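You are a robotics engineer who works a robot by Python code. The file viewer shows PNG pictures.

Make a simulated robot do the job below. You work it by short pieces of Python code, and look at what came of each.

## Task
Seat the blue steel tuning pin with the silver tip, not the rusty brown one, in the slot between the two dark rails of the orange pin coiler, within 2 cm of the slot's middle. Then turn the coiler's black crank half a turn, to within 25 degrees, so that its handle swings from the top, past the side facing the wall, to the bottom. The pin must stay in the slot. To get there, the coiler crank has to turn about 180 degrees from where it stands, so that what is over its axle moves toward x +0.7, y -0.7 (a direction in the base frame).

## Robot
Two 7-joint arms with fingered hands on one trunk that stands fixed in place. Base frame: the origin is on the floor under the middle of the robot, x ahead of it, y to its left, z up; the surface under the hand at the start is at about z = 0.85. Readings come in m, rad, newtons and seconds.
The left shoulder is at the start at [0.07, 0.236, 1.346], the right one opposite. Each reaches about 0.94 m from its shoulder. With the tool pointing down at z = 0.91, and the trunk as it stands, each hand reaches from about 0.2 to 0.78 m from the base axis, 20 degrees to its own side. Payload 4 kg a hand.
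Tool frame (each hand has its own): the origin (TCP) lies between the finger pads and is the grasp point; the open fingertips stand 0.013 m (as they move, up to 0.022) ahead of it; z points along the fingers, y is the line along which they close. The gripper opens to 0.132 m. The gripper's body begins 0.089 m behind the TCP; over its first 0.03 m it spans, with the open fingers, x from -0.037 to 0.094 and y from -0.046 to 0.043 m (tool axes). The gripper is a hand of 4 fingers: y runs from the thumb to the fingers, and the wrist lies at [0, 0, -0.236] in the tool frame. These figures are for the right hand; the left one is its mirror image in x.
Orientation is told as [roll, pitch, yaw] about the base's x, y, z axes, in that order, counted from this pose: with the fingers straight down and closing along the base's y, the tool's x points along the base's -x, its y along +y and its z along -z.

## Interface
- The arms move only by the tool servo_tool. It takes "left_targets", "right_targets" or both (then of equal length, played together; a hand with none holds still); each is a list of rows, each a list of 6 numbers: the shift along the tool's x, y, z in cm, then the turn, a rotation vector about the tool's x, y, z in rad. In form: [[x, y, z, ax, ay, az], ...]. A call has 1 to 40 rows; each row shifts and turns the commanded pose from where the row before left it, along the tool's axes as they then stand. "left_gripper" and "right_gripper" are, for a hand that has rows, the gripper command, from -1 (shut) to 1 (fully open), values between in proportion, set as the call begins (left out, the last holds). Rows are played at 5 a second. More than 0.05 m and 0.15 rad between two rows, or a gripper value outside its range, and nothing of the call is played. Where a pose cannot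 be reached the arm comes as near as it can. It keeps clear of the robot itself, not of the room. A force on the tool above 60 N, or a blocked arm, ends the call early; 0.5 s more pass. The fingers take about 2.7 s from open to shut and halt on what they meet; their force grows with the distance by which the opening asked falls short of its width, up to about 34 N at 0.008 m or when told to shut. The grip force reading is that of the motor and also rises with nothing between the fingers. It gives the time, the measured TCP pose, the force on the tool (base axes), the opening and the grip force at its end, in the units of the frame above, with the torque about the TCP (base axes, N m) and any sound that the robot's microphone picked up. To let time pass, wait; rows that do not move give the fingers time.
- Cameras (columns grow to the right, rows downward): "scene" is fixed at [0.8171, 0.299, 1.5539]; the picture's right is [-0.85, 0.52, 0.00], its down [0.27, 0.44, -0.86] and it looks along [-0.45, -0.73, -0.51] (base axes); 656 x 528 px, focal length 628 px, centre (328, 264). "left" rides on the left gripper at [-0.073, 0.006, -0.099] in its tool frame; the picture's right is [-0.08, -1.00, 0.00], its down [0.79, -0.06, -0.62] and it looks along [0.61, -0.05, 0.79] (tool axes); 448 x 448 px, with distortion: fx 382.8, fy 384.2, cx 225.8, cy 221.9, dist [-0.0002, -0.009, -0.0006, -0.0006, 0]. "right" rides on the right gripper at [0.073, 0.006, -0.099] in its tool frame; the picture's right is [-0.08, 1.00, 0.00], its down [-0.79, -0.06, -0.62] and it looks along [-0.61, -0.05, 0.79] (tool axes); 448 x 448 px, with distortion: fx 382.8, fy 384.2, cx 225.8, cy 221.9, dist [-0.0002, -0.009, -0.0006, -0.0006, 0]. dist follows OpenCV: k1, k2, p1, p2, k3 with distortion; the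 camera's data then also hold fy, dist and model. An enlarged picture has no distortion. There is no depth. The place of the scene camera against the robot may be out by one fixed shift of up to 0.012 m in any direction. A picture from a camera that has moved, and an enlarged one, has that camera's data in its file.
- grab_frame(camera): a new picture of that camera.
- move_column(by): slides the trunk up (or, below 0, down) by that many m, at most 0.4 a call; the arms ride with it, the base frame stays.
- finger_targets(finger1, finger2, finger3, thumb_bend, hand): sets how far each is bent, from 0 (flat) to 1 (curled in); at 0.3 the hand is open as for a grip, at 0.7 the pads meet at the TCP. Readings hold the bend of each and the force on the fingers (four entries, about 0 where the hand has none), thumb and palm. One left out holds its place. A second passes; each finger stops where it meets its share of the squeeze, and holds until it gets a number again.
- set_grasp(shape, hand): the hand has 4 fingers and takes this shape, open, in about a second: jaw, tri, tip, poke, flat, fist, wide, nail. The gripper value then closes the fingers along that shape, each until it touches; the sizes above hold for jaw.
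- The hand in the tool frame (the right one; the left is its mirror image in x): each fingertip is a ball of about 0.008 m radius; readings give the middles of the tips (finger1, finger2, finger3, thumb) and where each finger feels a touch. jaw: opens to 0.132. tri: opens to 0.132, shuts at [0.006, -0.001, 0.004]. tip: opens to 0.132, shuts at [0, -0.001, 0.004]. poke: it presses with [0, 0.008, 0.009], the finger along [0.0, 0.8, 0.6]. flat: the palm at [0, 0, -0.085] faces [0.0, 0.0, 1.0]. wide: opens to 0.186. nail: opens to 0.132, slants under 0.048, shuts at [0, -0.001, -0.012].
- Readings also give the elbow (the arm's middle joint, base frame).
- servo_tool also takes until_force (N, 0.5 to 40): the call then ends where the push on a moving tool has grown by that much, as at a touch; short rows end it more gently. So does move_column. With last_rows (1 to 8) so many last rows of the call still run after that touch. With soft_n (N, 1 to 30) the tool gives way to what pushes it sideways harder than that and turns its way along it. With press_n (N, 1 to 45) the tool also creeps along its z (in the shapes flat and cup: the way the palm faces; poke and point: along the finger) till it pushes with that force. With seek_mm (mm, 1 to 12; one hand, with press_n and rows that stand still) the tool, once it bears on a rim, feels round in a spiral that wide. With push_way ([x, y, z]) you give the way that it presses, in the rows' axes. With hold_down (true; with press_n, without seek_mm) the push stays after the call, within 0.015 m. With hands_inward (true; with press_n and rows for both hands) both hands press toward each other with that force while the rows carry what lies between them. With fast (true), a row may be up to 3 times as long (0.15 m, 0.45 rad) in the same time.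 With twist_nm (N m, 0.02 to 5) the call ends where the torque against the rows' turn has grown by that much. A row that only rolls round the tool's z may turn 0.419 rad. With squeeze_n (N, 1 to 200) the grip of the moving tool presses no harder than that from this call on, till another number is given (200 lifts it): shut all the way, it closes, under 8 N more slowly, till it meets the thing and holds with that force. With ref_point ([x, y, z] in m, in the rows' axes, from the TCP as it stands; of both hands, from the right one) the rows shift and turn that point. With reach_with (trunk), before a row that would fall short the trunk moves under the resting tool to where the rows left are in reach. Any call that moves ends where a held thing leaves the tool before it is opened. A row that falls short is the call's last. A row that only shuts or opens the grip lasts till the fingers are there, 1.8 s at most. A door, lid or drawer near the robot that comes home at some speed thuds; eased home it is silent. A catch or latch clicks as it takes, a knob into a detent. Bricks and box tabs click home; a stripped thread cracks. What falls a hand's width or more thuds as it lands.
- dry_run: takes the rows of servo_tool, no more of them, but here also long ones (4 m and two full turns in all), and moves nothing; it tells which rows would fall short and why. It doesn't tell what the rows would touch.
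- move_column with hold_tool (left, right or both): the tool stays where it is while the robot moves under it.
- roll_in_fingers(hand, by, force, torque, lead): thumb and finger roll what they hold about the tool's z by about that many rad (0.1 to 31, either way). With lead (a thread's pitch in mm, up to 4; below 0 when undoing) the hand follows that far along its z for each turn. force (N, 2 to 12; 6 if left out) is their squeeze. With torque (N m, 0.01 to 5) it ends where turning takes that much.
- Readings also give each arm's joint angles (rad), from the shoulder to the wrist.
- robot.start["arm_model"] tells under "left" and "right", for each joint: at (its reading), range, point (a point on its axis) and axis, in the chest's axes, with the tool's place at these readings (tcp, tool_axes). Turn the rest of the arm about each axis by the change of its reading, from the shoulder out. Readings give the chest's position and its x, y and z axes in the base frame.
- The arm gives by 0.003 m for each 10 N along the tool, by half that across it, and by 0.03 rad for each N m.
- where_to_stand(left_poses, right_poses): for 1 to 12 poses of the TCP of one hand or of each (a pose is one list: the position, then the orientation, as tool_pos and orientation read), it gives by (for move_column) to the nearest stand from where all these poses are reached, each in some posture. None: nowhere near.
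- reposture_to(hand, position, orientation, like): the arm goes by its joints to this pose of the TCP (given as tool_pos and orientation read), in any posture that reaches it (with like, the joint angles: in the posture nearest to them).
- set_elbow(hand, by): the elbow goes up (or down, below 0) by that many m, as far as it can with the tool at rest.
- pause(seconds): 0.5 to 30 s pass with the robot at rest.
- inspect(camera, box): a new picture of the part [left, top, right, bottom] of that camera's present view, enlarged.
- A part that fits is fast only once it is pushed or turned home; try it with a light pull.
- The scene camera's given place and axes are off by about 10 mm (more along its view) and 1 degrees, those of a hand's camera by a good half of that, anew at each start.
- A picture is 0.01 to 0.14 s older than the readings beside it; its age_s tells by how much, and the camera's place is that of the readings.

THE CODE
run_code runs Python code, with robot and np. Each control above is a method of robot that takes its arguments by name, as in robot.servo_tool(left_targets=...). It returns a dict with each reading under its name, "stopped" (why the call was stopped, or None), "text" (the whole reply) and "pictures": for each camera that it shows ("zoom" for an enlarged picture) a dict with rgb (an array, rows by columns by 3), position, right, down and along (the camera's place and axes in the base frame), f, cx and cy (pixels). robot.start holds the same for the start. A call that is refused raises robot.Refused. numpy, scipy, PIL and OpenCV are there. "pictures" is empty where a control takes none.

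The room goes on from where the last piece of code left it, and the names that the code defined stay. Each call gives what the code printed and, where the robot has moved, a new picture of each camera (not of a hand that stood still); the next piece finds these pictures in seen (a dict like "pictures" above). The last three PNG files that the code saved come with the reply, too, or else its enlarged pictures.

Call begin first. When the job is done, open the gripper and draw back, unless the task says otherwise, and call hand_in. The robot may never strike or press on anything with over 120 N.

Request:
begin()

```text
The code runs in /workdir/runs/start0.
t: 0.0
left_tool_pos: [0.4853, -0.0088, 1.3778]
left_orientation: [0.001, 0.003, 0.0]
left_wrist_force: [0.4, -0.5, -0.4]
left_wrist_torque: [0.03, -0.03, -0.01]
left_width: 0.1318
left_grasp_force: 0.0
left_shape: jaw
left_bend: [0.3, 0.3, 0.3, 0.3]
left_finger forces: [0.0, 0.1, 0.1, 0.0, 0.0, 0.0]
left_fingertips: [[-0.0229, 0.0736, 0.0054], [-0.0001, 0.074, 0.0055], [0.0234, 0.0739, 0.0045], [0.0, -0.0764, 0.0049]]
left_joint angles: [2.653, -0.037, -2.147, 1.367, -1.312, 1.171, -1.922]
left_elbow: [0.2442, 0.1967, 1.642]
right_tool_pos: [0.4027, -0.4467, 1.292]
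right_orientation: [0.002, 0.0, 0.001]
right_wrist_force: [-0.4, -0.1, 0.3]
right_wrist_torque: [0.05, -0.01, -0.02]
right_width: 0.1316
right_grasp_force: 0.0
right_shape: jaw
right_bend: [0.3, 0.3, 0.3, 0.3]
right_finger forces: [0.1, 0.1, 0.1, 0.0, 0.1, 0.1]
right_fingertips: [[0.0228, 0.0741, 0.0054], [0.0006, 0.0739, 0.0054], [-0.0225, 0.0737, 0.0049], [0.0, -0.0751, 0.0038]]
right_joint angles: [-0.009, 2.372, 0.176, 1.909, -1.381, 0.794, 0.497]
right_elbow: [0.1013, -0.4731, 1.6013]
trunk travel left (down, up): [-0.825, 0.115]
chest position: [0.0031, -0.0023, 1.3454]
chest axes: [[1.0, 0.0, -0.0026], [0.0, 1.0, 0.0017], [0.0026, -0.0017, 1.0]]
at 0 s; pictures: scene, right, left
```

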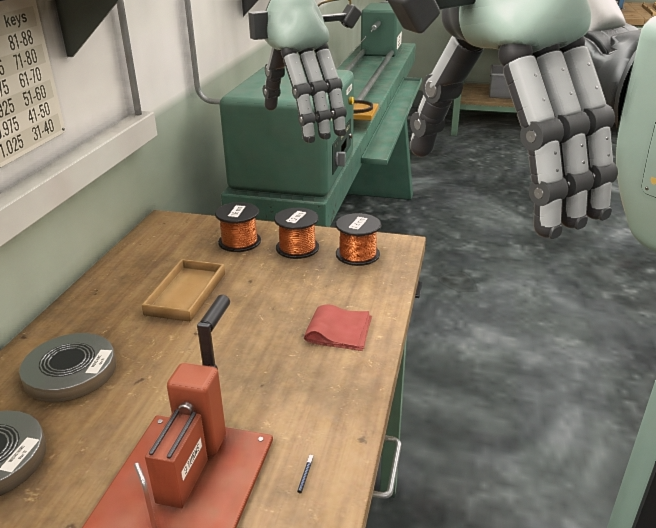

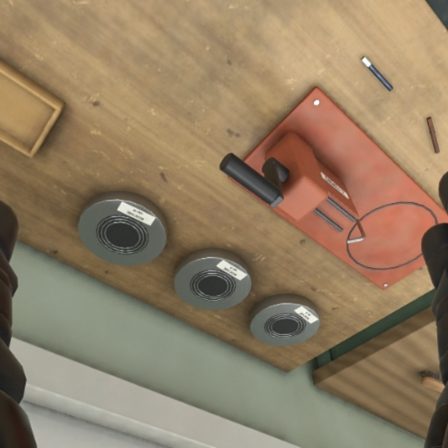

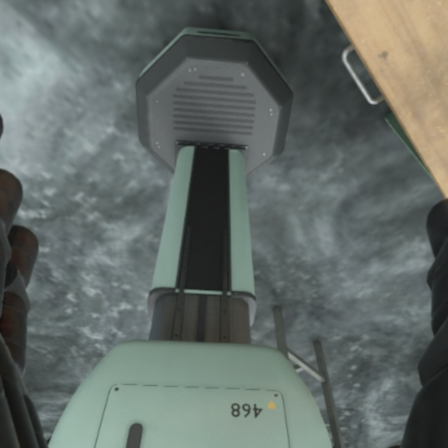

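```python
import numpy as np, json
s=robot.start
for k,v in s.items():
    if k not in('pictures','text'): print(k, v)
for c,p in s['pictures'].items():
    print(c,{k:(v if k!='rgb' else v.shape) for k,v in p.items()})
z1=robot.inspect(camera='scene',box=[90,280,340,528])
z2=robot.inspect(camera='right',box=[210,40,448,300])
```

```text
stopped None
t 0.0
left_tool_pos [0.4853, -0.0088, 1.3778]
left_orientation [0.001, 0.003, 0.0]
left_wrist_force [0.4, -0.5, -0.4]
left_wrist_torque [0.03, -0.03, -0.01]
left_width 0.1318
left_grasp_force 0.0
left_shape jaw
left_bend [0.3, 0.3, 0.3, 0.3]
left_finger forces [0.0, 0.1, 0.1, 0.0, 0.0, 0.0]
left_fingertips [[-0.0229, 0.0736, 0.0054], [-0.0001, 0.074, 0.0055], [0.0234, 0.0739, 0.0045], [0.0, -0.0764, 0.0049]]
left_joint angles [2.653, -0.037, -2.147, 1.367, -1.312, 1.171, -1.922]
left_elbow [0.2442, 0.1967, 1.642]
right_tool_pos [0.4027, -0.4467, 1.292]
right_orientation [0.002, 0.0, 0.001]
right_wrist_force [-0.4, -0.1, 0.3]
right_wrist_torque [0.05, -0.01, -0.02]
right_width 0.1316
right_grasp_force 0.0
right_shape jaw
right_bend [0.3, 0.3, 0.3, 0.3]
right_finger forces [0.1, 0.1, 0.1, 0.0, 0.1, 0.1]
right_fingertips [[0.0228, 0.0741, 0.0054], [0.0006, 0.0739, 0.0054], [-0.0225, 0.0737, 0.0049], [0.0, -0.0751, 0.0038]]
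right_joint angles [-0.009, 2.372, 0.176, 1.909, -1.381, 0.794, 0.497]
right_elbow [0.1013, -0.4731, 1.6013]
trunk travel left (down, up) [-0.825, 0.115]
chest position [0.0031, -0.0023, 1.3454]
chest axes [[1.0, 0.0, -0.0026], [0.0, 1.0, 0.0017], [0.0026, -0.0017, 1.0]]
arm_model {'left': {'at': [2.65342, -0.03665, -2.1471, 1.36624, -1.31336, 1.17094, -1.92126], 'range': [[-1.15192, 2.96706], [-0.40143, 2.56563], [-2.56563, 2.56563], [0.03491, 2.51327], [-1.46608, 1.46608], [-2.00713, 2.00713], [-3.00197, 3.00197]], 'point': [[0.0665, 0.1645, 0.0002], [0.0665, 0.2378, 0.0001], [0.1151, 0.2341, 0.0922], [0.2431, 0.1992, 0.2983], [0.4093, -0.0285, 0.3007], [0.4773, -0.0037, 0.2704], [0.4776, -0.0039, 0.2154]], 'axis': [[0.0, -1.0, 0.0017], [-0.8844, 0.0008, 0.4667], [-0.4664, 0.0352, -0.8839], [0.7509, 0.544, -0.3745], [-0.3617, -0.1358, -0.9224], [-0.3432, 0.9392, -0.0037], [-0.0044, 0.0024, 1.0]], 'slides': [False, False, False, False, False, False, False], 'tcp': [0.4784, -0.0043, 0.034], 'tool_axes': [[-1.0, 0.0001, -0.0044], [0.0002, 1.0, -0.0024], [0.0044, -0.0024, -1.0]]}, 'right': {'at': [-0.00785, 2.3712, 0.17645, 1.91009, -1.38056, 0.79482, 0.49794], 'range': [[-1.15192, 2.96706], [-0.40143, 2.56563], [-2.56563, 2.56563], [0.03491, 2.51327], [-1.46608, 1.46608], [-2.00713, 2.00713], [-3.00197, 3.00197]], 'point': [[0.0665, -0.16, 0.0007], [0.0665, -0.2332, 0.0008], [0.0669, -0.3057, 0.0757], [0.0987, -0.4708, 0.2542], [0.369, -0.3919, 0.2405], [0.396, -0.4412, 0.1858], [0.3963, -0.4414, 0.1308]], 'axis': [[0.0, -1.0, 0.0017], [-1.0, 0.0, 0.0053], [0.0038, -0.6952, 0.7188], [-0.1719, 0.7076, 0.6854], [0.3314, -0.6136, 0.7167], [0.8785, 0.4778, 0.0029], [0.0046, -0.0023, -1.0]], 'slides': [False, False, False, False, False, False, False], 'tcp': [0.3971, -0.4418,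 -0.0505], 'tool_axes': [[-1.0, -0.0001, -0.0046], [-0.0001, 1.0, -0.0023], [0.0046, -0.0023, -1.0]]}}
scene {'position': array([0.8171, 0.299 , 1.5539]), 'right': array([-0.8542,  0.5199,  0.    ]), 'down': array([ 0.2653,  0.4359, -0.86  ]), 'along': array([-0.4471, -0.7346, -0.5103]), 'f': 627.5, 'cx': 328.0, 'cy': 264.0, 'age_s': 0.023, 'rgb': (528, 656, 3)}
right {'position': array([ 0.3306, -0.4399,  1.3911]), 'right': array([7.74e-02, 9.97e-01, 8.00e-04]), 'down': array([ 0.7853, -0.0614,  0.6161]), 'along': array([ 0.6143, -0.0471, -0.7877]), 'f': 382.8, 'cx': 225.8, 'cy': 221.9, 'fy': 384.2, 'dist': array([-0.0002, -0.009 , -0.0006, -0.0006,  0.    ]), 'model': 'radial', 'age_s': 0.038, 'rgb': (448, 448, 3)}
left {'position': array([ 0.5582, -0.0026,  1.4757]), 'right': array([ 7.70e-02, -9.97e-01, -3.00e-04]), 'down': array([-0.7853, -0.0608,  0.616 ]), 'along': array([-0.6142, -0.0472, -0.7877]), 'f': 382.8, 'cx': 225.8, 'cy': 221.9, 'fy': 384.2, 'dist': array([-0.0002, -0.009 , -0.0006, -0.0006,  0.    ]), 'model': 'radial', 'age_s': 0.027, 'rgb': (448, 448, 3)}
at 0 s; pictures: 002_zoom.png, 003_zoom.png
```

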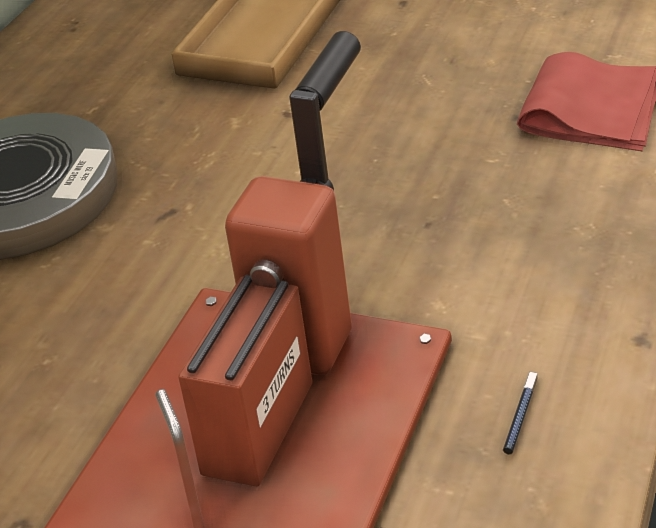

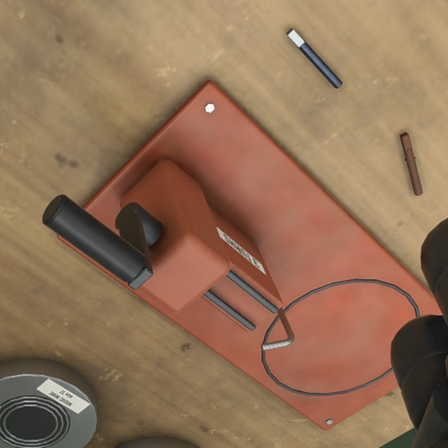

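```python
import cv2
from PIL import Image
from scipy.spatial.transform import Rotation as Rot
np.set_printoptions(precision=4,suppress=True)
def ray(p,u,v):
    if 'dist' in p and p.get('dist') is not None and np.any(p['dist']):
        K=np.array([[p['f'],0,p['cx']],[0,p.get('fy',p['f']),p['cy']],[0,0,1]])
        x,y=cv2.undistortPoints(np.array([[[u,v]]],float),K,np.array(p['dist'],float))[0,0]
    else:
        x=(u-p['cx'])/p['f']; y=(v-p['cy'])/p.get('fy',p['f'])
    d=np.array(p['along'])+x*np.array(p['right'])+y*np.array(p['down'])
    return np.array(p['position']),d/np.linalg.norm(d)
def onz(p,u,v,z):
    o,d=ray(p,u,v); return o+d*(z-o[2])/d[2]
def tri(*obs):
    A=np.zeros((3,3));b=np.zeros(3);rs=[]
    for p,u,v in obs:
        o,d=ray(p,u,v);M=np.eye(3)-np.outer(d,d);A+=M;b+=M@o;rs.append((o,M))
    X=np.linalg.solve(A,b)
    return X,np.array([np.linalg.norm(M@(X-o)) for o,M in rs])
def proj(p,X):
    d=np.array(X)-p['position'];z=d@p['along']
    return np.array([p['cx']+p['f']*(d@p['right'])/z,p['cy']+p.get('fy',p['f'])*(d@p['down'])/z])
Z1=z1['pictures']['zoom'];Z2=z2['pictures']['zoom']
print({k:v for k,v in Z1.items() if k!='rgb'},Z1['rgb'].shape)
print({k:v for k,v in Z2.items() if k!='rgb'},Z2['rgb'].shape)
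for n,a,b in [('pin silver',(532,374),(291,32)),('pin end',(508,451),(339,85)),('screw',(425,338),(209.5,107.5)),('handle end',(348,41),(55,208)),('crank top',(304,95),(141,279)),('railA end',(231,376),(279,310)),('railB end',(192,369),(254,327)),('post top',(161,392),(264,347))]:
    print(n,*tri((Z1,*a),(Z2,*b)))
```

```text
{'position': array([0.8171, 0.299 , 1.5539]), 'right': array([-0.8542,  0.5199,  0.    ]), 'down': array([ 0.2653,  0.4359, -0.86  ]), 'along': array([-0.4471, -0.7346, -0.5103]), 'f': 1335.9, 'cx': 568.6, 'cy': -34.1, 'age_s': 0.023} (528, 656, 3)
{'position': array([ 0.3306, -0.4399,  1.3911]), 'right': array([0.0774, 0.997 , 0.0008]), 'down': array([ 0.7853, -0.0614,  0.6161]), 'along': array([ 0.6143, -0.0471, -0.7877]), 'f': 660.3, 'cx': 53.2, 'cy': 313.3, 'age_s': 0.038} (448, 448, 3)
pin silver [ 0.4966 -0.2656  0.8408] [0.0055 0.0055]
pin end [ 0.5423 -0.2188  0.8397] [0.0049 0.0049]
screw [ 0.5493 -0.327   0.8487] [0.0044 0.0044]
handle end [ 0.5379 -0.4562  1.0213] [0.0032 0.0032]
crank top [ 0.5921 -0.4022  1.0283] [0.003 0.003]
railA end [ 0.6961 -0.2749  0.9429] [0.0042 0.0042]
railB end [ 0.7142 -0.2936  0.9416] [0.0038 0.0038]
post top [ 0.7356 -0.2831  0.9447] [0.0036 0.0036]
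at 0 s; pictures: none, as the robot has not moved
```

```python
R0=np.diag([-1.,1,-1])
def Rm(o): return Rot.from_euler('xyz',o).as_matrix()@R0
def Ori(R): return Rot.from_matrix(R@R0.T).as_euler('xyz')
last=dict(robot.start)
def upd(r):
    for k,v in r.items():
        if k!='pictures': last[k]=v
    return r
def pose(h='right'): return np.array(last[h+'_tool_pos']),Rm(last[h+'_orientation'])
def mkrows(wps,h='right',step=0.03,astep=0.12,start=None):
    p,R=pose(h) if start is None else start
    rows=[]
    for q,Q in wps:
        q=np.array(q,float)
        if Q is None: Q=R
        elif np.ndim(Q)==1: Q=Rm(Q)
        rv=Rot.from_matrix(R.T@Q).as_rotvec()
        n=max(1,int(np.ceil(np.linalg.norm(q-p)/step-1e-9)),int(np.ceil(np.linalg.norm(rv)/astep-1e-9)))
        d=(q-p)/n
        for i in range(n):
            rows.append(list(100*(R.T@d))+list(rv/n))
            R=R@Rot.from_rotvec(rv/n).as_matrix()
        p=q
    return [[float(x) for x in r] for r in rows]
def show(r,h='right'):
    print('t',r.get('t'),'stopped',r.get('stopped'),'pos',r.get(h+'_tool_pos'),'ori',r.get(h+'_orientation'),'F',r.get(h+'_wrist_force'),'T',r.get(h+'_wrist_torque'),'w',r.get(h+'_width'),'g',r.get(h+'_grasp_force'))
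def go(wps,h='right',step=0.03,astep=0.12,still=0,**kw):
    rows=mkrows(wps,h,step,astep)+[[0.]*6]*still
    r=upd(robot.servo_tool(**{h+'_targets':rows},**kw)); show(r,h); return r
def dry(wps,h='right',step=0.2,astep=0.5):
    r=robot.dry_run(**{h+'_targets':mkrows(wps,h,step,astep)}); print(r['text']); return r
U=np.array([1,1,0])/2**.5; W=np.array([1,-1,0])/2**.5; ZZ=np.array([0,0,1.])
Y45=[0,0,np.pi/4]
dry([([0.50,-0.26,1.20],Y45),([0.52,-0.242,0.86],Y45),([0.52,-0.242,1.1],Y45),([0.68,-0.31,1.1],Y45),([0.68,-0.31,0.95],Y45)])
print(robot.where_to_stand(right_poses=[[0.52,-0.242,0.855]+Y45,[0.68,-0.31,0.95]+Y45,[0.68,-0.31,1.1]+Y45,[0.56,-0.435,1.03]+Y45,[0.61,-0.485,0.95]+Y45,[0.56,-0.435,0.88]+Y45])['text'])
```

```text
right hand would fall short: row 4, 5, 7, 8 (row 4: joint 1, 2 at its end (1 is at the shoulder); short by 0.097 m and 0.0 rad; another posture of the arm reaches the last pose; with reach_with the robot looks for a place from which the rows are in reach)
right fingertips at the last pose, as now bent (base frame): [[0.611, -0.273, 0.945], [0.628, -0.257, 0.945], [0.644, -0.24, 0.945], [0.733, -0.362, 0.946]]
by: -0.1
at 0 s; pictures: scene
```

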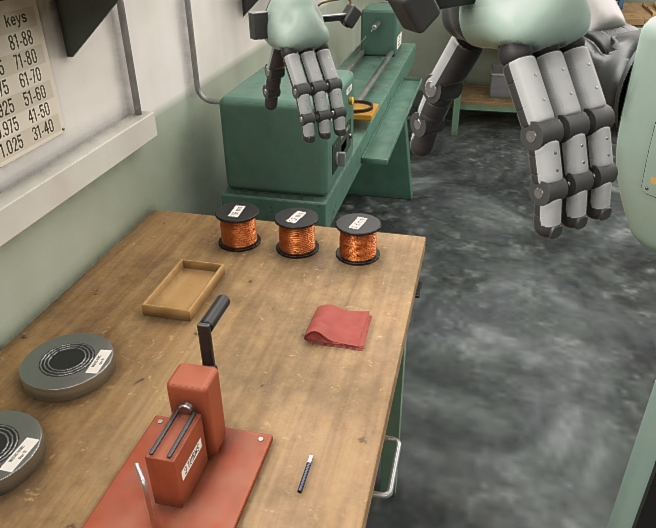

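```python
dry([([0.42,0.2,1.36],[0,0,0])],h='left')
r=go([([0.42,0.2,1.36],[0,0,0])],h='left')
r=upd(robot.move_column(by=-0.12));show(r)
print(last['right_joint angles'],last['right_elbow'])
dry([([0.50,-0.26,1.15],Y45),([0.52,-0.242,0.86],Y45),([0.52,-0.242,1.1],Y45),([0.68,-0.31,1.1],Y45),([0.68,-0.31,0.95],Y45)])
```

```text
every row is in reach
left fingertips at the last pose, as now bent (base frame): [[0.442, 0.275, 1.354], [0.419, 0.275, 1.354], [0.396, 0.275, 1.354], [0.419, 0.125, 1.355]]
t 2.9 stopped None pos [0.4174, 0.2006, 1.3583] ori [-0.002, -0.001, -0.001] F [-0.2, 0.5, 1.0] T [-0.01, -0.01, 0.02] w 0.1318 g 0.2
t 4.9 stopped None pos [0.4031, -0.4447, 1.1707] ori [0.002, 0.002, 0.001] F [0.4, 0.7, -0.4] T [0.03, 0.01, 0.01] w 0.1316 g 0.0
[-0.01, 2.368, 0.175, 1.909, -1.379, 0.792, 0.497] [0.1054, -0.4737, 1.4773]
right hand would fall short: row 7, 8 (row 7: joint 2, 5 at its end (1 is at the shoulder); short by 0.117 m and 0.0 rad; another posture of the arm reaches the last pose; with reach_with the robot looks for a place from which the rows are in reach)
right fingertips at the last pose, as now bent (base frame): [[0.611, -0.275, 0.947], [0.628, -0.258, 0.947], [0.644, -0.242, 0.947], [0.733, -0.364, 0.948]]
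at 5 s; pictures: scene, right, left
```

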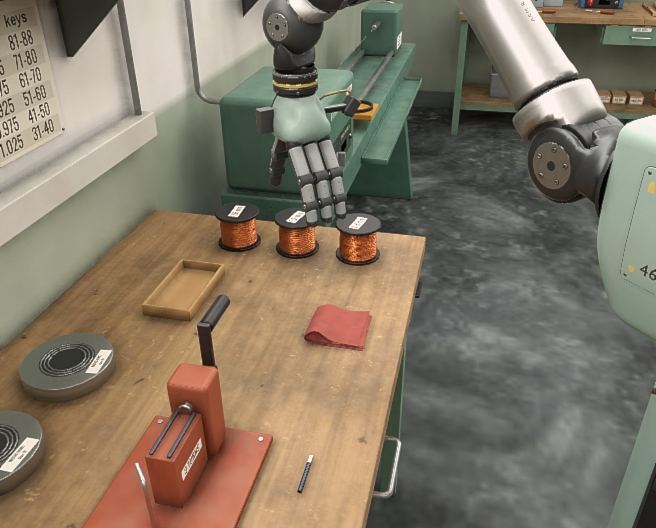

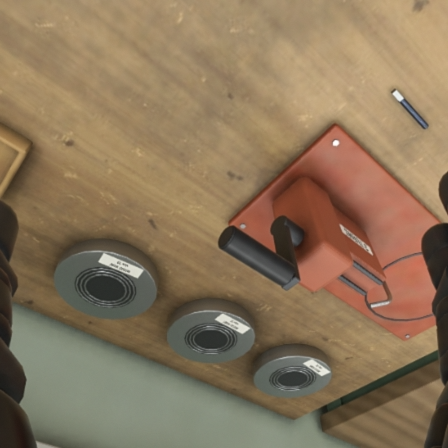

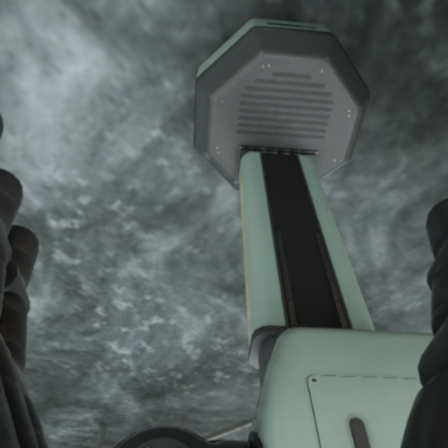

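```python
V0=seen['right']
am=robot.start['arm_model']['right']
AT=np.array(am['at']);RG=np.array(am['range']);PT=np.array(am['point']);AX=np.array(am['axis']);AX/=np.linalg.norm(AX,axis=1)[:,None]
TA=np.array(am['tool_axes']).T
def fk(q,cz=None):
    R=np.eye(3);t=np.zeros(3);pts=[]
    for i in range(7):
        pts.append(R@PT[i]+t)
        Ri=Rot.from_rotvec(AX[i]*(q[i]-AT[i])).as_matrix()
        t=t+R@(PT[i]-Ri@PT[i]);R=R@Ri
    c=np.array(last['chest position'],float);C=np.array(last['chest axes']).T
    if cz is not None:c[2]=cz
    return c+C@(R@np.array(am['tcp'])+t),C@R@TA,[c+C@p for p in pts]
p,R,pts=fk(last['right_joint angles']);print(p,Ori(R),pts[3],last['chest position'])
from scipy.optimize import least_squares
def ik(p,Rt,q0,cz=None,w=0.02):
    mid=RG.mean(1);half=(RG[:,1]-RG[:,0])/2
    def f(q):
        a,B,_=fk(q,cz)
        return np.r_[(a-p)*10,Rot.from_matrix(B@Rt.T).as_rotvec()*3,w*((q-mid)/half)**3]
    s=least_squares(f,np.clip(q0,RG[:,0]+1e-3,RG[:,1]-1e-3),bounds=(RG[:,0],RG[:,1]))
    a,B,pts=fk(s.x,cz)
    return s.x,np.linalg.norm(a-p),np.min(np.minimum(s.x-RG[:,0],RG[:,1]-s.x)),pts[3]
rng=np.random.default_rng(0)
for cz in (1.225,1.12):
  for nm,p in [('slot',[0.68,-0.31,0.95]),('pin',[0.52,-0.242,0.855]),('crankside',[0.61,-0.485,0.95])]:
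    sols=[]
    for k in range(10):
        q,e,m,el=ik(np.array(p),Rm(Y45),rng.uniform(RG[:,0],RG[:,1]),cz)
        if e<0.002 and not any(np.abs(q-s).max()<0.2 for s in sols):
            sols.append(q);print(cz,nm,q.round(2),round(m,2),el.round(2))
```

```text
[ 0.3992 -0.444   1.174 ] [-0.0002 -0.0025  0.0003] [ 0.1015 -0.4733  1.4799] [0.0017, -0.0015, 1.2271]
1.225 slot [ 1.89  0.38 -2.32  0.93 -1.23  0.61 -0.24] 0.24 [ 0.39 -0.34  1.31]
1.225 pin [-1.14  2.56  0.72  1.81 -0.91  0.21  0.36] 0.01 [ 0.35 -0.41  1.33]
1.225 pin [ 1.81  0.7  -2.11  1.77 -1.16  0.1   0.26] 0.3 [ 0.35 -0.44  1.28]
1.225 crankside [ 1.96  0.76 -2.31  1.05 -1.3   0.47 -0.54] 0.16 [ 0.32 -0.46  1.31]
1.225 crankside [1.96 0.1  2.23 1.14 1.08 0.63 1.09] 0.34 [ 0.39 -0.29  1.34]
1.225 crankside [-1.01  2.5   0.38  1.18 -0.93  0.7  -0.28] 0.07 [ 0.32 -0.43  1.35]
1.12 slot [ 2.09  0.27 -2.54  0.9  -1.25  0.89 -0.27] 0.02 [ 0.38 -0.31  1.27]
1.12 slot [ 2.1  -0.05  2.49  0.95  1.15  0.93  1.52] 0.08 [ 0.38 -0.23  1.28]
1.12 pin [ 2.11  0.68 -2.2   1.85 -1.2   0.32  0.31] 0.27 [ 0.32 -0.43  1.25]
1.12 pin [-0.92  2.53  0.76  1.87 -1.04  0.39  0.36] 0.04 [ 0.32 -0.42  1.28]
1.12 crankside [-0.86  2.57  0.36  1.1  -1.14  0.85 -0.43] 0.0 [ 0.31 -0.41  1.29]
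1.12 crankside [2.17 0.14 2.3  1.12 1.08 0.88 1.1 ] 0.27 [ 0.36 -0.31  1.3 ]
at 5 s; pictures: none, as the robot has not moved
```

```python
q,e,m,el=ik(np.array([0.50,-0.30,1.17]),Rm(Y45),np.array([1.9,0.5,-2.3,1.3,-1.25,0.5,-0.2]));print(q,e,m,el)
r=go([([0.42,-0.42,1.22],[0,0,0])])
try:
    r=upd(robot.reposture_to(hand='right',position=[0.50,-0.30,1.17],orientation=Y45,like=[float(x) for x in q]));show(r);print(r['text'])
except robot.Refused as ex: print('refused',ex)
```

```text
[ 2.6767  0.6029 -2.4688  1.7409 -1.3394  0.8045  0.038 ] 1.9336403195340592e-05 0.0968507340893412 [ 0.2233 -0.4153  1.4827]
t 6.4 stopped None pos [0.4202, -0.4202, 1.2214] ori [0.002, 0.002, 0.001] F [0.3, 0.9, -0.3] T [0.01, 0.01, 0.03] w 0.1316 g 0.1
t 13.0 stopped None pos [0.4998, -0.3001, 1.1708] ori [0.001, 0.0, 0.788] F [-1.1, 0.8, 0.3] T [-0.03, 0.05, -0.02] w 0.1316 g 0.1
t: 13.0
left_tool_pos: [0.4174, 0.2015, 1.2383]
left_orientation: [-0.002, -0.001, -0.001]
left_wrist_force: [-0.4, 0.2, -0.3]
left_wrist_torque: [0.01, -0.04, 0.01]
left_width: 0.1318
left_grasp_force: 0.2
left_shape: jaw
left_bend: [0.3, 0.3, 0.3, 0.3]
left_finger forces: [0.1, 0.0, 0.1, 0.0, 0.0, 0.1]
left_fingertips: [[-0.0229, 0.0736, 0.0054], [-0.0001, 0.074, 0.0055], [0.0234, 0.0739, 0.0045], [0.0, -0.0764, 0.0049]]
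left_joint angles: [2.887, 0.515, -2.288, 1.932, -1.337, 1.026, -2.025]
left_elbow: [0.1669, 0.387, 1.5256]
right_tool_pos: [0.4998, -0.3001, 1.1708]
right_orientation: [0.001, 0.0, 0.788]
right_wrist_force: [-1.1, 0.8, 0.3]
right_wrist_torque: [-0.03, 0.05, -0.02]
right_width: 0.1316
right_grasp_force: 0.1
right_shape: jaw
right_bend: [0.3, 0.3, 0.3, 0.3]
right_finger forces: [0.0, 0.0, 0.1, 0.0, 0.0, 0.0]
right_fingertips: [[0.0228, 0.0741, 0.0054], [0.0006, 0.0739, 0.0054], [-0.0225, 0.0737, 0.0049], [0.0, -0.0751, 0.0038]]
right_joint angles: [2.672, 0.621, -2.429, 1.747, -1.384, 0.794, 0.028]
right_elbow: [0.2226, -0.4206, 1.4782]
trunk travel left (down, up): [-0.705, 0.235]
chest position: [0.0039, 0.0001, 1.2252]
chest axes: [[1.0, 0.0, -0.0027], [0.0, 1.0, 0.0003], [0.0027, -0.0003, 1.0]]
at 13 s; pictures: scene, right
```

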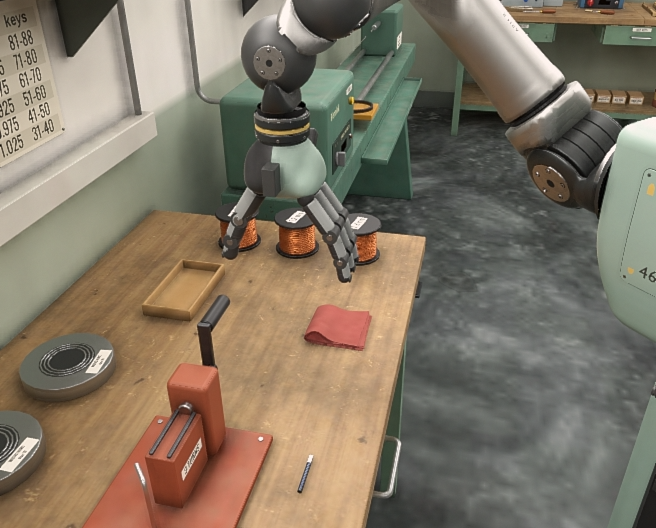

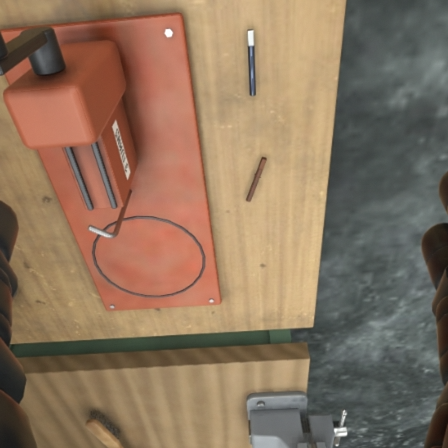

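```python
def save(p,name,s=1):
    im=Image.fromarray(p['rgb'])
    if s!=1: im=im.resize((int(im.width*s),int(im.height*s)),Image.LANCZOS)
    im.save(name)
def zoom(cam,box): return robot.inspect(camera=cam,box=[int(b) for b in box])['pictures']['zoom']
def zoomat(cam,X,half):
    p=robot.grab_frame(camera=cam)['pictures'][cam]
    u,v=proj(p,X);H,Wd=p['rgb'].shape[:2]
    u=np.clip(u,half,Wd-half);v=np.clip(v,half,H-half)
    return zoom(cam,[u-half,v-half,u+half,v+half])
V1=seen['right']
A1=zoom('right',[0,20,230,250])
A1p=zoom('right',[150,0,290,140])
dry([([0.66,-0.33,1.14],Y45)])
r=go([([0.66,-0.33,1.14],Y45)])
A2=zoomat('right',[0.68,-0.31,0.945],90)
```

```text
every row is in reach
right fingertips at the last pose, as now bent (base frame): [[0.592, -0.294, 1.134], [0.608, -0.278, 1.134], [0.624, -0.262, 1.134], [0.713, -0.384, 1.135]]
t 15.3 stopped None pos [0.6563, -0.3282, 1.1399] ori [-0.001, 0.002, 0.781] F [0.5, -0.1, -0.5] T [0.04, 0.0, 0.01] w 0.1316 g 0.1
at 15 s; pictures: scene, right, 015_zoom.png, 016_zoom.png, 020_zoom.png
```

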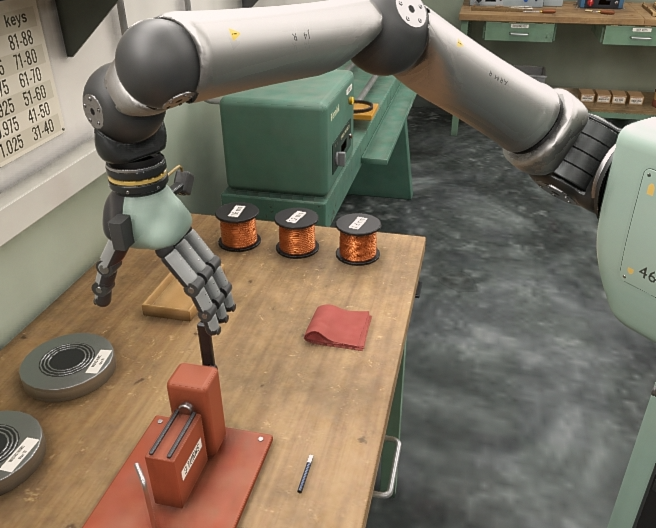

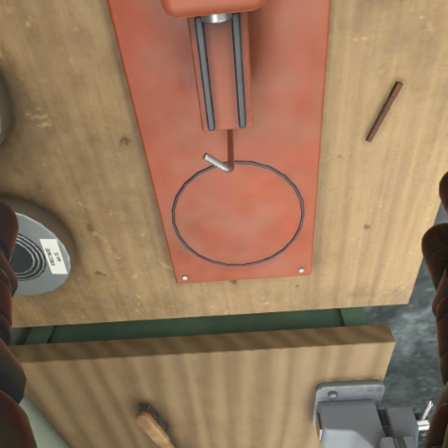

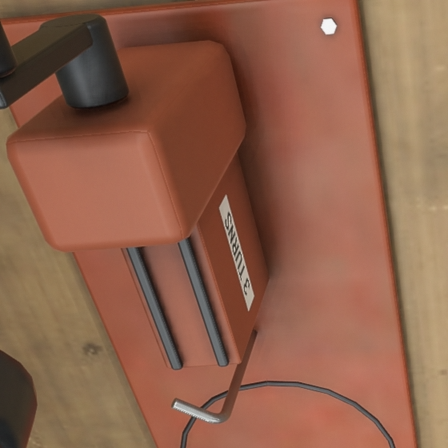

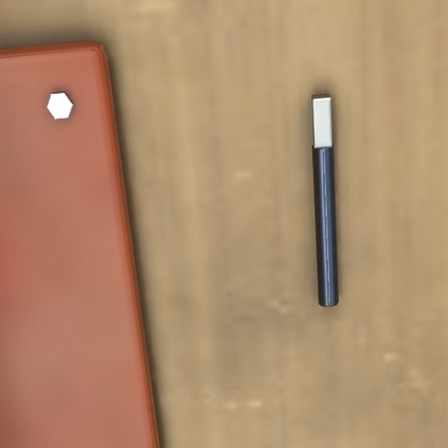

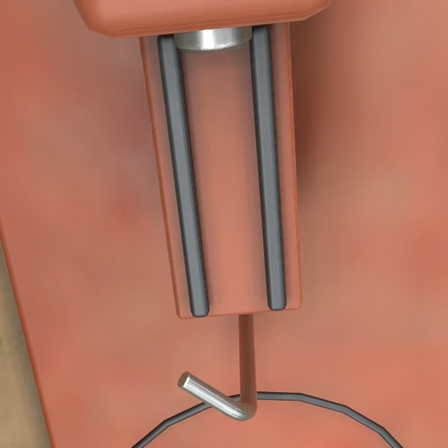

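```python
V2=seen['right']
def uw(X): return np.array([X@U,X@W,X[2]])
def P(u,w,z): return u*U+w*W+z*ZZ
for n,obs in [('railNear end',[(A1,224,365),(A2,279,309),(Z2,279,310)]),('railWall end',[(A1,178,368),(A2,200,315),(Z2,254,327)]),('post tip',[(A1,175,404),(A2,184,380),(Z2,264,347)]),('screw',[(A1,329,26),(Z2,209.5,107.5),(V0,336,143)]),('pin silver',[(A1p,321,96),(Z2,291,32),(V0,395,92)]),('pin end',[(A1p,328,305),(Z2,339,85),(V0,426,126)]),('rusty',[(V1,264,158),(V2,400,83)]),('farscrew',[(V1,212,300),(V2,301,270)])]:
    X,e=tri(*obs);print(n,X,uw(X),e)
for z in (0.945,0.95,0.955):
    print(z,[uw(onz(A2,*a,z)) for a in [(168,37),(262,30),(200,315),(279,309),(214,50)]])
```

```text
railNear end [ 0.6849 -0.282   0.9573] [0.2849 0.6837 0.9573] [0.0043 0.0014 0.0056]
railWall end [ 0.703  -0.2996  0.9562] [0.2853 0.7089 0.9562] [0.0039 0.0013 0.0052]
post tip [ 0.7227 -0.2899  0.96  ] [0.306 0.716 0.96 ] [0.0035 0.0016 0.0051]
screw [ 0.5379 -0.3312  0.8736] [0.1462 0.6145 0.8736] [0.005  0.0026 0.0026]
pin silver [ 0.487  -0.2719  0.8645] [0.1521 0.5366 0.8645] [0.0051 0.0026 0.0026]
pin end [ 0.5352 -0.2228  0.8518] [0.2209 0.536  0.8518] [0.0052 0.0024 0.0028]
rusty [ 0.5823 -0.1677  0.8637] [0.2932 0.5303 0.8637] [0.0008 0.0008]
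farscrew [ 0.8167 -0.056   0.8671] [0.5379 0.6171 0.8671] [0.0006 0.0006]
0.945 [array([0.2078, 0.7113, 0.945 ]), array([0.2082, 0.6852, 0.945 ]), array([0.2905, 0.7111, 0.945 ]), array([0.2906, 0.685 , 0.945 ]), array([0.2121, 0.6989, 0.945 ])]
0.95 [array([0.207 , 0.7109, 0.95  ]), array([0.2074, 0.6852, 0.95  ]), array([0.2883, 0.7107, 0.95  ]), array([0.2883, 0.685 , 0.95  ]), array([0.2112, 0.6987, 0.95  ])]
0.955 [array([0.2061, 0.7105, 0.955 ]), array([0.2065, 0.6853, 0.955 ]), array([0.286 , 0.7103, 0.955 ]), array([0.2861, 0.6851, 0.955 ]), array([0.2103, 0.6985, 0.955 ])]
at 15 s; pictures: none, as the robot has not moved
```

```python
r=go([(P(0.17,0.56,1.14),Y45)])
r=upd(robot.set_grasp(shape='nail',hand='right'));print(r['right_fingertips'],r['right_bend'],r['right_width'])
r=go([(P(0.13,0.53,1.04),Y45)],right_gripper=-0.6,still=3)
print(r['right_fingertips'],r['right_bend'],r['right_width'])
V3=robot.grab_frame(camera='right')['pictures']['right']
S3=zoomat('scene',np.array(last['right_tool_pos'])+[0,0,0.04],70)
```

```text
t 16.9 stopped None pos [0.5166, -0.2766, 1.1367] ori [-0.007, -0.006, 0.79] F [0.0, 0.0, -0.1] T [0.0, 0.0, -0.01] w 0.1316 g 0.0
[[0.0234, 0.0995, -0.0103], [0.0006, 0.0739, 0.0054], [-0.0232, 0.0994, -0.0104], [0.0002, -0.0756, 0.0037]] [0.03, 0.3, 0.03, 0.25] 0.1317
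t 20.5 stopped None pos [0.4665, -0.2833, 1.0397] ori [0.002, -0.003, 0.781] F [-0.5, -0.6, 0.7] T [-0.02, -0.04, 0.02] w 0.0261 g 0.1
[[0.0231, 0.101, -0.0113], [0.0, 0.0196, -0.0116], [-0.023, 0.1014, -0.0112], [-0.0001, -0.0233, -0.0131]] [0.03, 0.69, 0.03, 0.51] 0.0261
at 20 s; pictures: scene, right, 027_zoom.png
```

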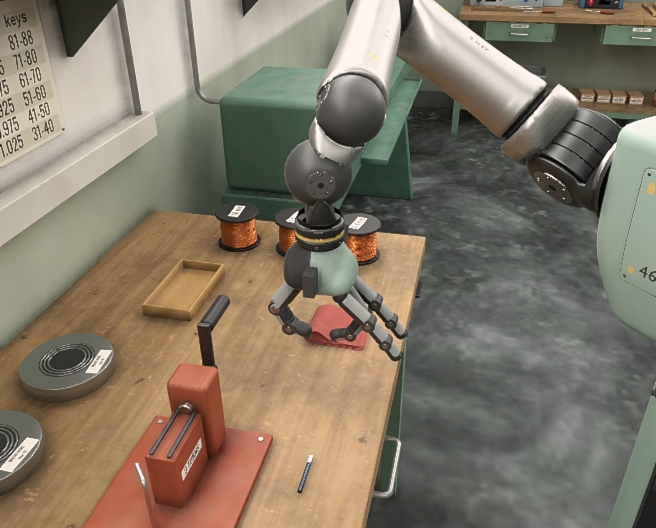

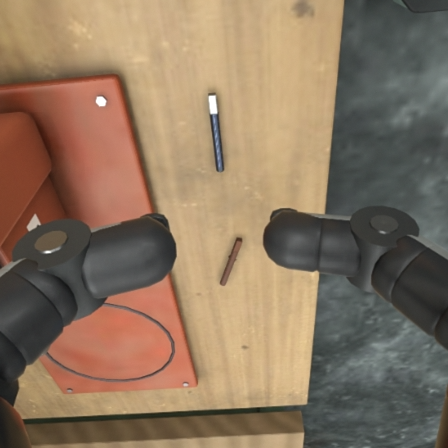

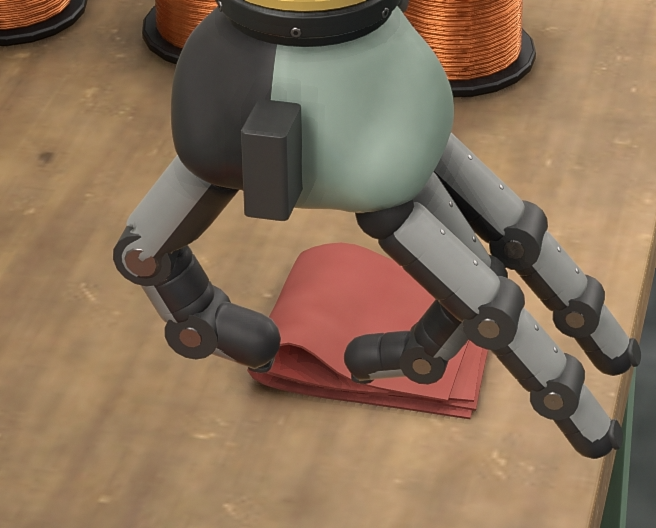

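```python
def tp(): return (np.array(last['right_tool_pos']),np.array(last['right_orientation']))
pinc=P(0.186,0.536,0.855)
B3=zoom('right',[70,60,260,250]);T3=tp()
dry([([0.44,-0.245,1.03],[0,0,-0.1]),([0.51,-0.30,1.08],[0,0,1.6])])
r=go([([0.45,-0.245,1.04],[0,0,-0.1])],still=2)
V4=robot.grab_frame(camera='right')['pictures']['right'];save(V4,'v4.png',2)
r=go([([0.48,-0.27,1.08],[0,0,0.7]),([0.51,-0.30,1.09],[0,0,1.55])],still=2)
V5=robot.grab_frame(camera='right')['pictures']['right'];save(V5,'v5.png',2)
save(V3,'v3.png',2)
```

```text
every row is in reach
right fingertips at the last pose, as now bent (base frame): [[0.41, -0.325, 1.093], [0.491, -0.3, 1.094], [0.409, -0.279, 1.093], [0.533, -0.298, 1.095]]
t 22.7 stopped None pos [0.4502, -0.2435, 1.0407] ori [-0.002, 0.005, -0.1] F [0.2, -0.7, 0.3] T [-0.05, -0.03, 0.01] w 0.0254 g 0.1
t 26.2 stopped None pos [0.5097, -0.3007, 1.092] ori [0.001, -0.005, 1.553] F [0.6, 0.8, -0.1] T [0.01, 0.0, 0.01] w 0.0254 g 0.0
at 26 s; pictures: scene, right, v4.png, v5.png, v3.png
```

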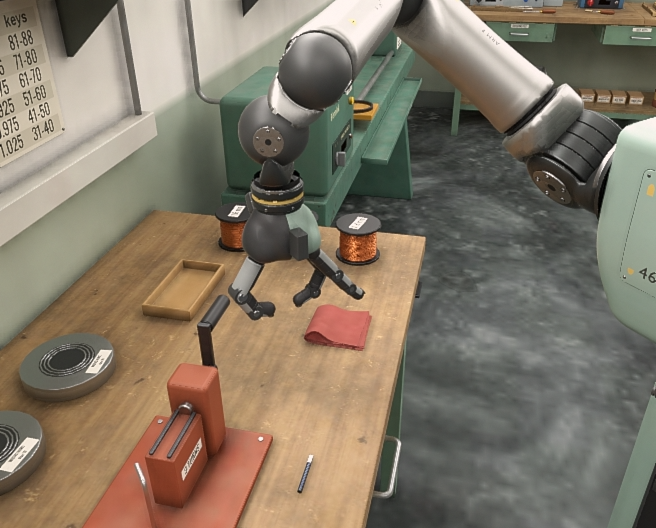

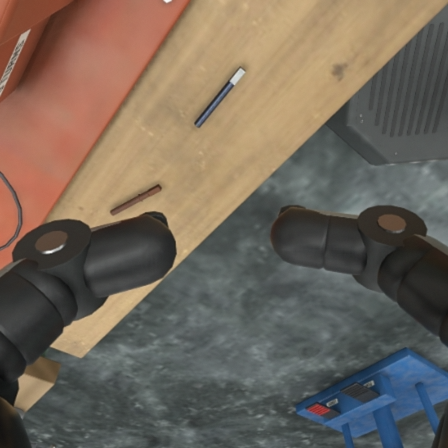

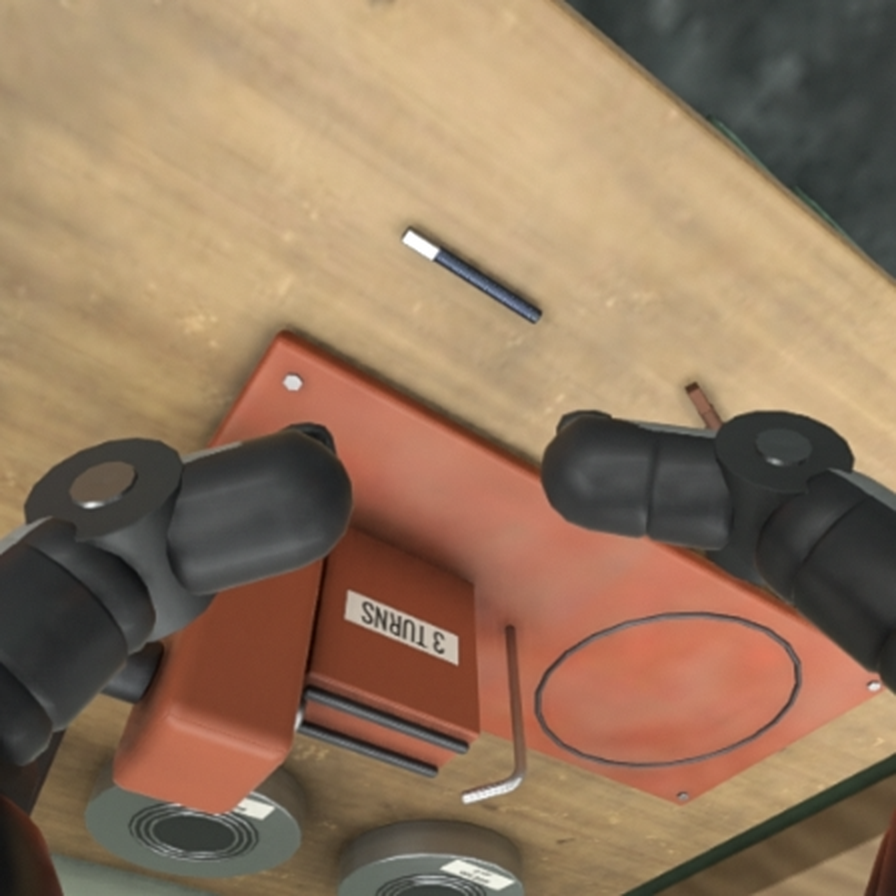

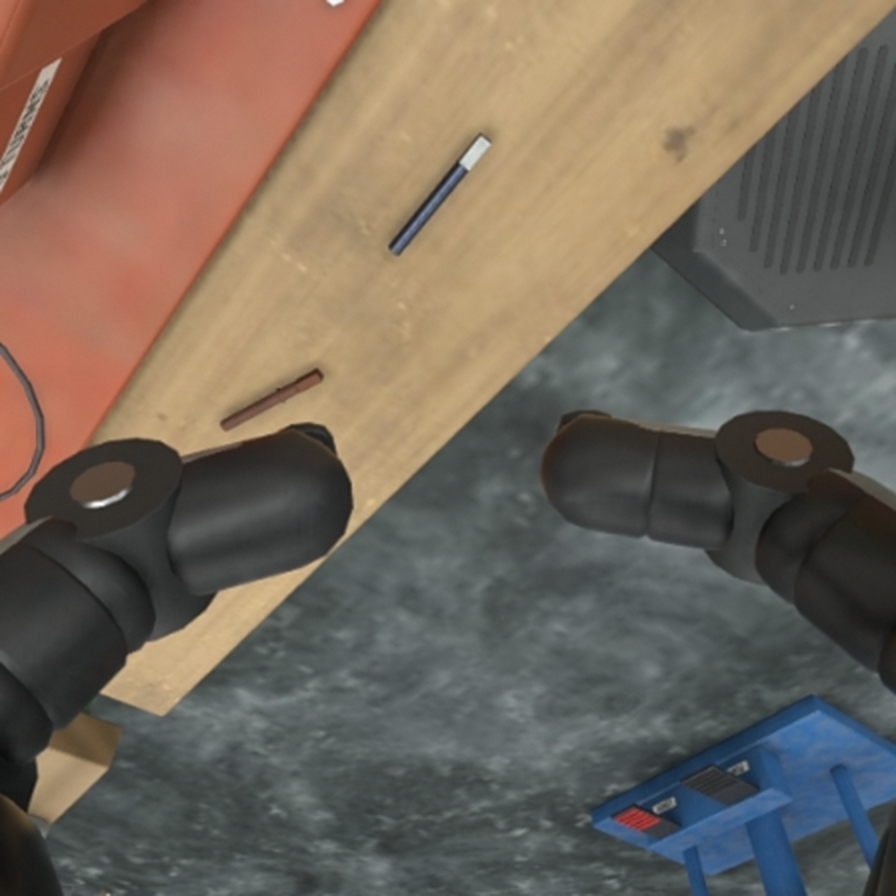

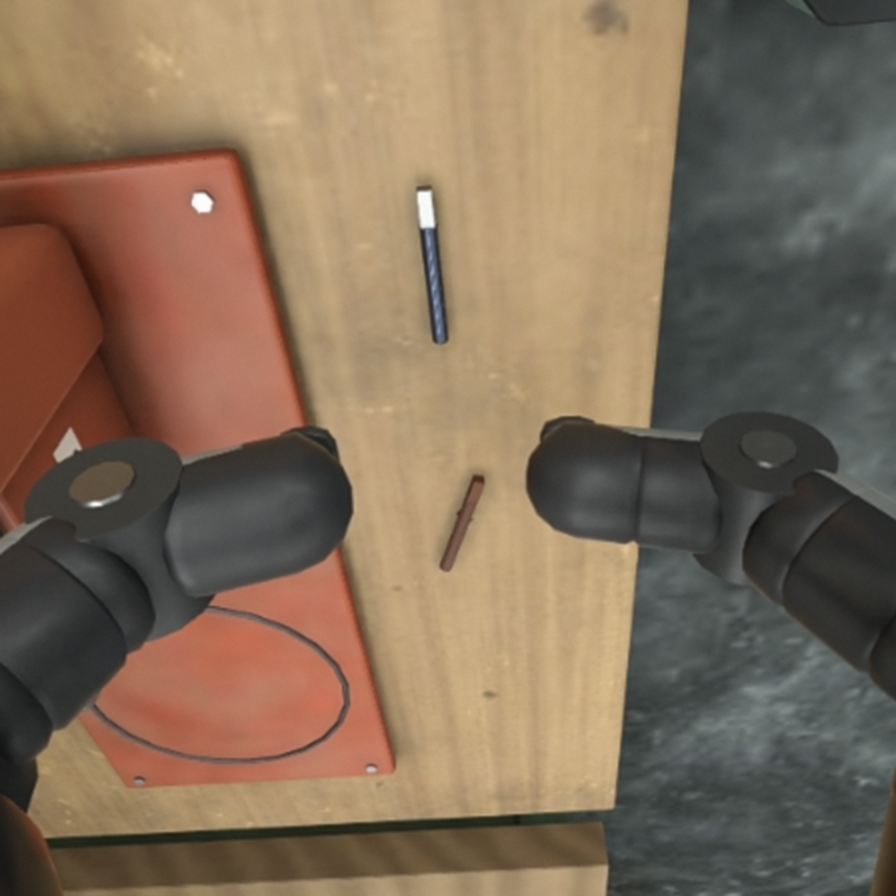

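```python
VS=robot.start['pictures']['right']
def cor(p,x):
    C=np.array([p['right'],p['down'],p['along']]).T
    u_,_,vt=np.linalg.svd(C);C=u_@vt
    C2=C@Rot.from_rotvec(x[:3]).as_matrix()
    q=dict(p);q['position']=np.array(p['position'])+C@x[3:6];q['right'],q['down'],q['along']=C2.T
    return q
def projd(p,X):
    d=np.array(X)-p['position'];z=d@p['along'];x=d@p['right']/z;y=d@p['down']/z
    if p.get('dist') is not None:
        k1,k2,p1,p2,k3=p['dist'];r2=x*x+y*y;s=1+k1*r2+k2*r2*r2
        x,y=x*s+2*p1*x*y+p2*(r2+2*x*x),y*s+p1*(r2+2*y*y)+2*p2*x*y
    return np.array([p['cx']+p['f']*x,p['cy']+p.get('fy',p['f'])*y])
OBS={
'screw':[(A1,329,26),(Z2,209.5,107.5),(V0,336,143),(V3,101,101),(V4,146.3,191),(Z1,425,338)],
'pinJ':[(A1p,323,147),(Z2,300.5,43),(V3,214,113.5),(V4,217.5,127),(V5,233,83),(Z1,529,388)],
'pinE':[(A1p,328,304),(Z2,339,85),(V0,426,126),(V3,220,170),(V4,269,158.5),(V5,197.5,124.5),(Z1,508,450)],
'pinS':[(A1p,321,98),(Z2,291,32),(V0,395.5,92.5),(V3,212,95),(V4,203.5,117.5),(V5,242,69.5),(Z1,532,374)],
'rustA':[(V1,264,158),(V2,400,83),(V3,239,239.5),(V4,346,193.5),(V5,160,187.5),(Z2,404,134)],
'rustB':[(V1,249,200),(V2,368.5,140),(V3,222.5,284),(V5,112,212),(Z2,419,193)],
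'fs1':[(V1,212,300),(V2,301,270),(V3,186,384),(V4,436.5,343)],
'fs2':[(V1,111.5,306.5),(V2,185,277.5),(V3,69.5,390),(V4,341.5,398),(Z2,329.5,422)],
'railN':[(A1,224,363),(A2,279,307),(Z2,278,309),(V4,233,374),(Z1,231,375)],
'railW':[(A1,178,366),(A2,200,313),(Z2,253,326),(V4,217,386),(Z1,192,368)],
'post':[(A1,175,404),(A2,184,380),(Z2,264,347),(V4,232,399),(Z1,161,392)],
'knot':[(V3,303,8),(V5,339,71)],
}
def isscene(p): return abs(p['position'][0]-0.8171)<1e-3 and abs(p['position'][2]-1.5539)<1e-3
def ba(OBS):
    names=list(OBS);X0=np.concatenate([tri(*OBS[n])[0] for n in names])
    def f(x):
        res=[x[:3]/0.012,x[3:6]/0.006,x[6:9]/0.02,x[9:12]/0.012]
        for i,n in enumerate(names):
            for p,u,v in OBS[n]:
                q=cor(p,x[6:12] if isscene(p) else x[:6])
                res.append((projd(q,x[12+3*i:15+3*i])-[u,v])/p['f']/0.003)
        return np.concatenate(res)
    s=least_squares(f,np.r_[np.zeros(12),X0],loss='soft_l1')
    print('hand',s.x[:6],'scene',s.x[6:12],'rms',np.sqrt(np.mean(s.fun[12:]**2)))
    out={n:s.x[12+3*i:15+3*i] for i,n in enumerate(names)}
    for n in names: print(n,out[n],uw(out[n]))
    return s.x[:6],s.x[6:12],out
XH,XS,PTS=ba(OBS)
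def C(p): return cor(p,XS if isscene(p) else XH)
```

```text
hand [-0.0135  0.0063  0.0075 -0.0006  0.0033  0.0017] scene [ 0.0117  0.0046  0.0087  0.0025 -0.0056  0.0088] rms 0.379689286188512
screw [ 0.5467 -0.3262  0.8768] [0.1559 0.6172 0.8768]
pinJ [ 0.5051 -0.2574  0.8699] [0.1751 0.5391 0.8699]
pinE [ 0.5407 -0.222   0.8668] [0.2253 0.5393 0.8668]
pinS [ 0.4962 -0.2667  0.8681] [0.1623 0.5395 0.8681]
rustA [ 0.5876 -0.1593  0.8676] [0.3029 0.5282 0.8676]
rustB [ 0.6442 -0.1335  0.8692] [0.3612 0.5499 0.8692]
fs1 [ 0.8194 -0.0514  0.8782] [0.5431 0.6157 0.8782]
fs2 [ 0.933  -0.1632  0.8777] [0.5443 0.7751 0.8777]
railN [ 0.6881 -0.2792  0.9656] [0.2892 0.684  0.9656]
railW [ 0.7053 -0.2966  0.9654] [0.289  0.7085 0.9654]
post [ 0.7261 -0.2865  0.9681] [0.3109 0.716  0.9681]
knot [ 0.416  -0.2569  0.8666] [0.1125 0.4758 0.8666]
at 26 s; pictures: none, as the robot has not moved
```

```python
r=go([(P(0.17,0.54,1.04),Y45),(P(0.194,0.5385,0.96),Y45)],right_gripper=-0.7)
r=go([(P(0.194,0.5385,0.90),Y45)],step=0.015,still=2)
print(uw(pose()[0]),r['right_fingertips'])
V6=robot.grab_frame(camera='right')['pictures']['right'];save(V6,'v6.png',2)
for n in ('pinS','pinJ','pinE'): print(n,2*projd(C(V6),PTS[n]))
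p,R=pose()
for t in r['right_fingertips']: print(2*projd(C(V6),p+R@np.array(t)),uw(p+R@np.array(t)))
S6=zoomat('scene',p,60)
```

```text
t 28.7 stopped None pos [0.519, -0.2433, 0.9589] ori [-0.006, 0.004, 0.789] F [0.0, 0.5, -0.2] T [0.01, 0.0, 0.0] w 0.0182 g 0.0
t 30.1 stopped None pos [0.5164, -0.2443, 0.9] ori [-0.001, -0.007, 0.78] F [0.0, -0.1, 0.1] T [0.02, 0.01, 0.01] w 0.0182 g 0.0
[0.1924 0.5379 0.9   ] [[0.0233, 0.1008, -0.0098], [0.0, 0.018, -0.0118], [-0.0229, 0.1003, -0.0103], [-0.0003, -0.0193, -0.0128]]
pinS [425.2786 120.7318]
pinJ [434.5998 200.1493]
pinE [456.5385 419.0533]
[1241.7597  213.4176] [0.1696 0.437  0.9095]
[575.7893 417.5619] [0.1924 0.5199 0.9118]
[1083.0763  491.4427] [0.2158 0.4377 0.9104]
[320.1601 440.4999] [0.1925 0.5572 0.9128]
at 30 s; pictures: scene, right, v6.png
```

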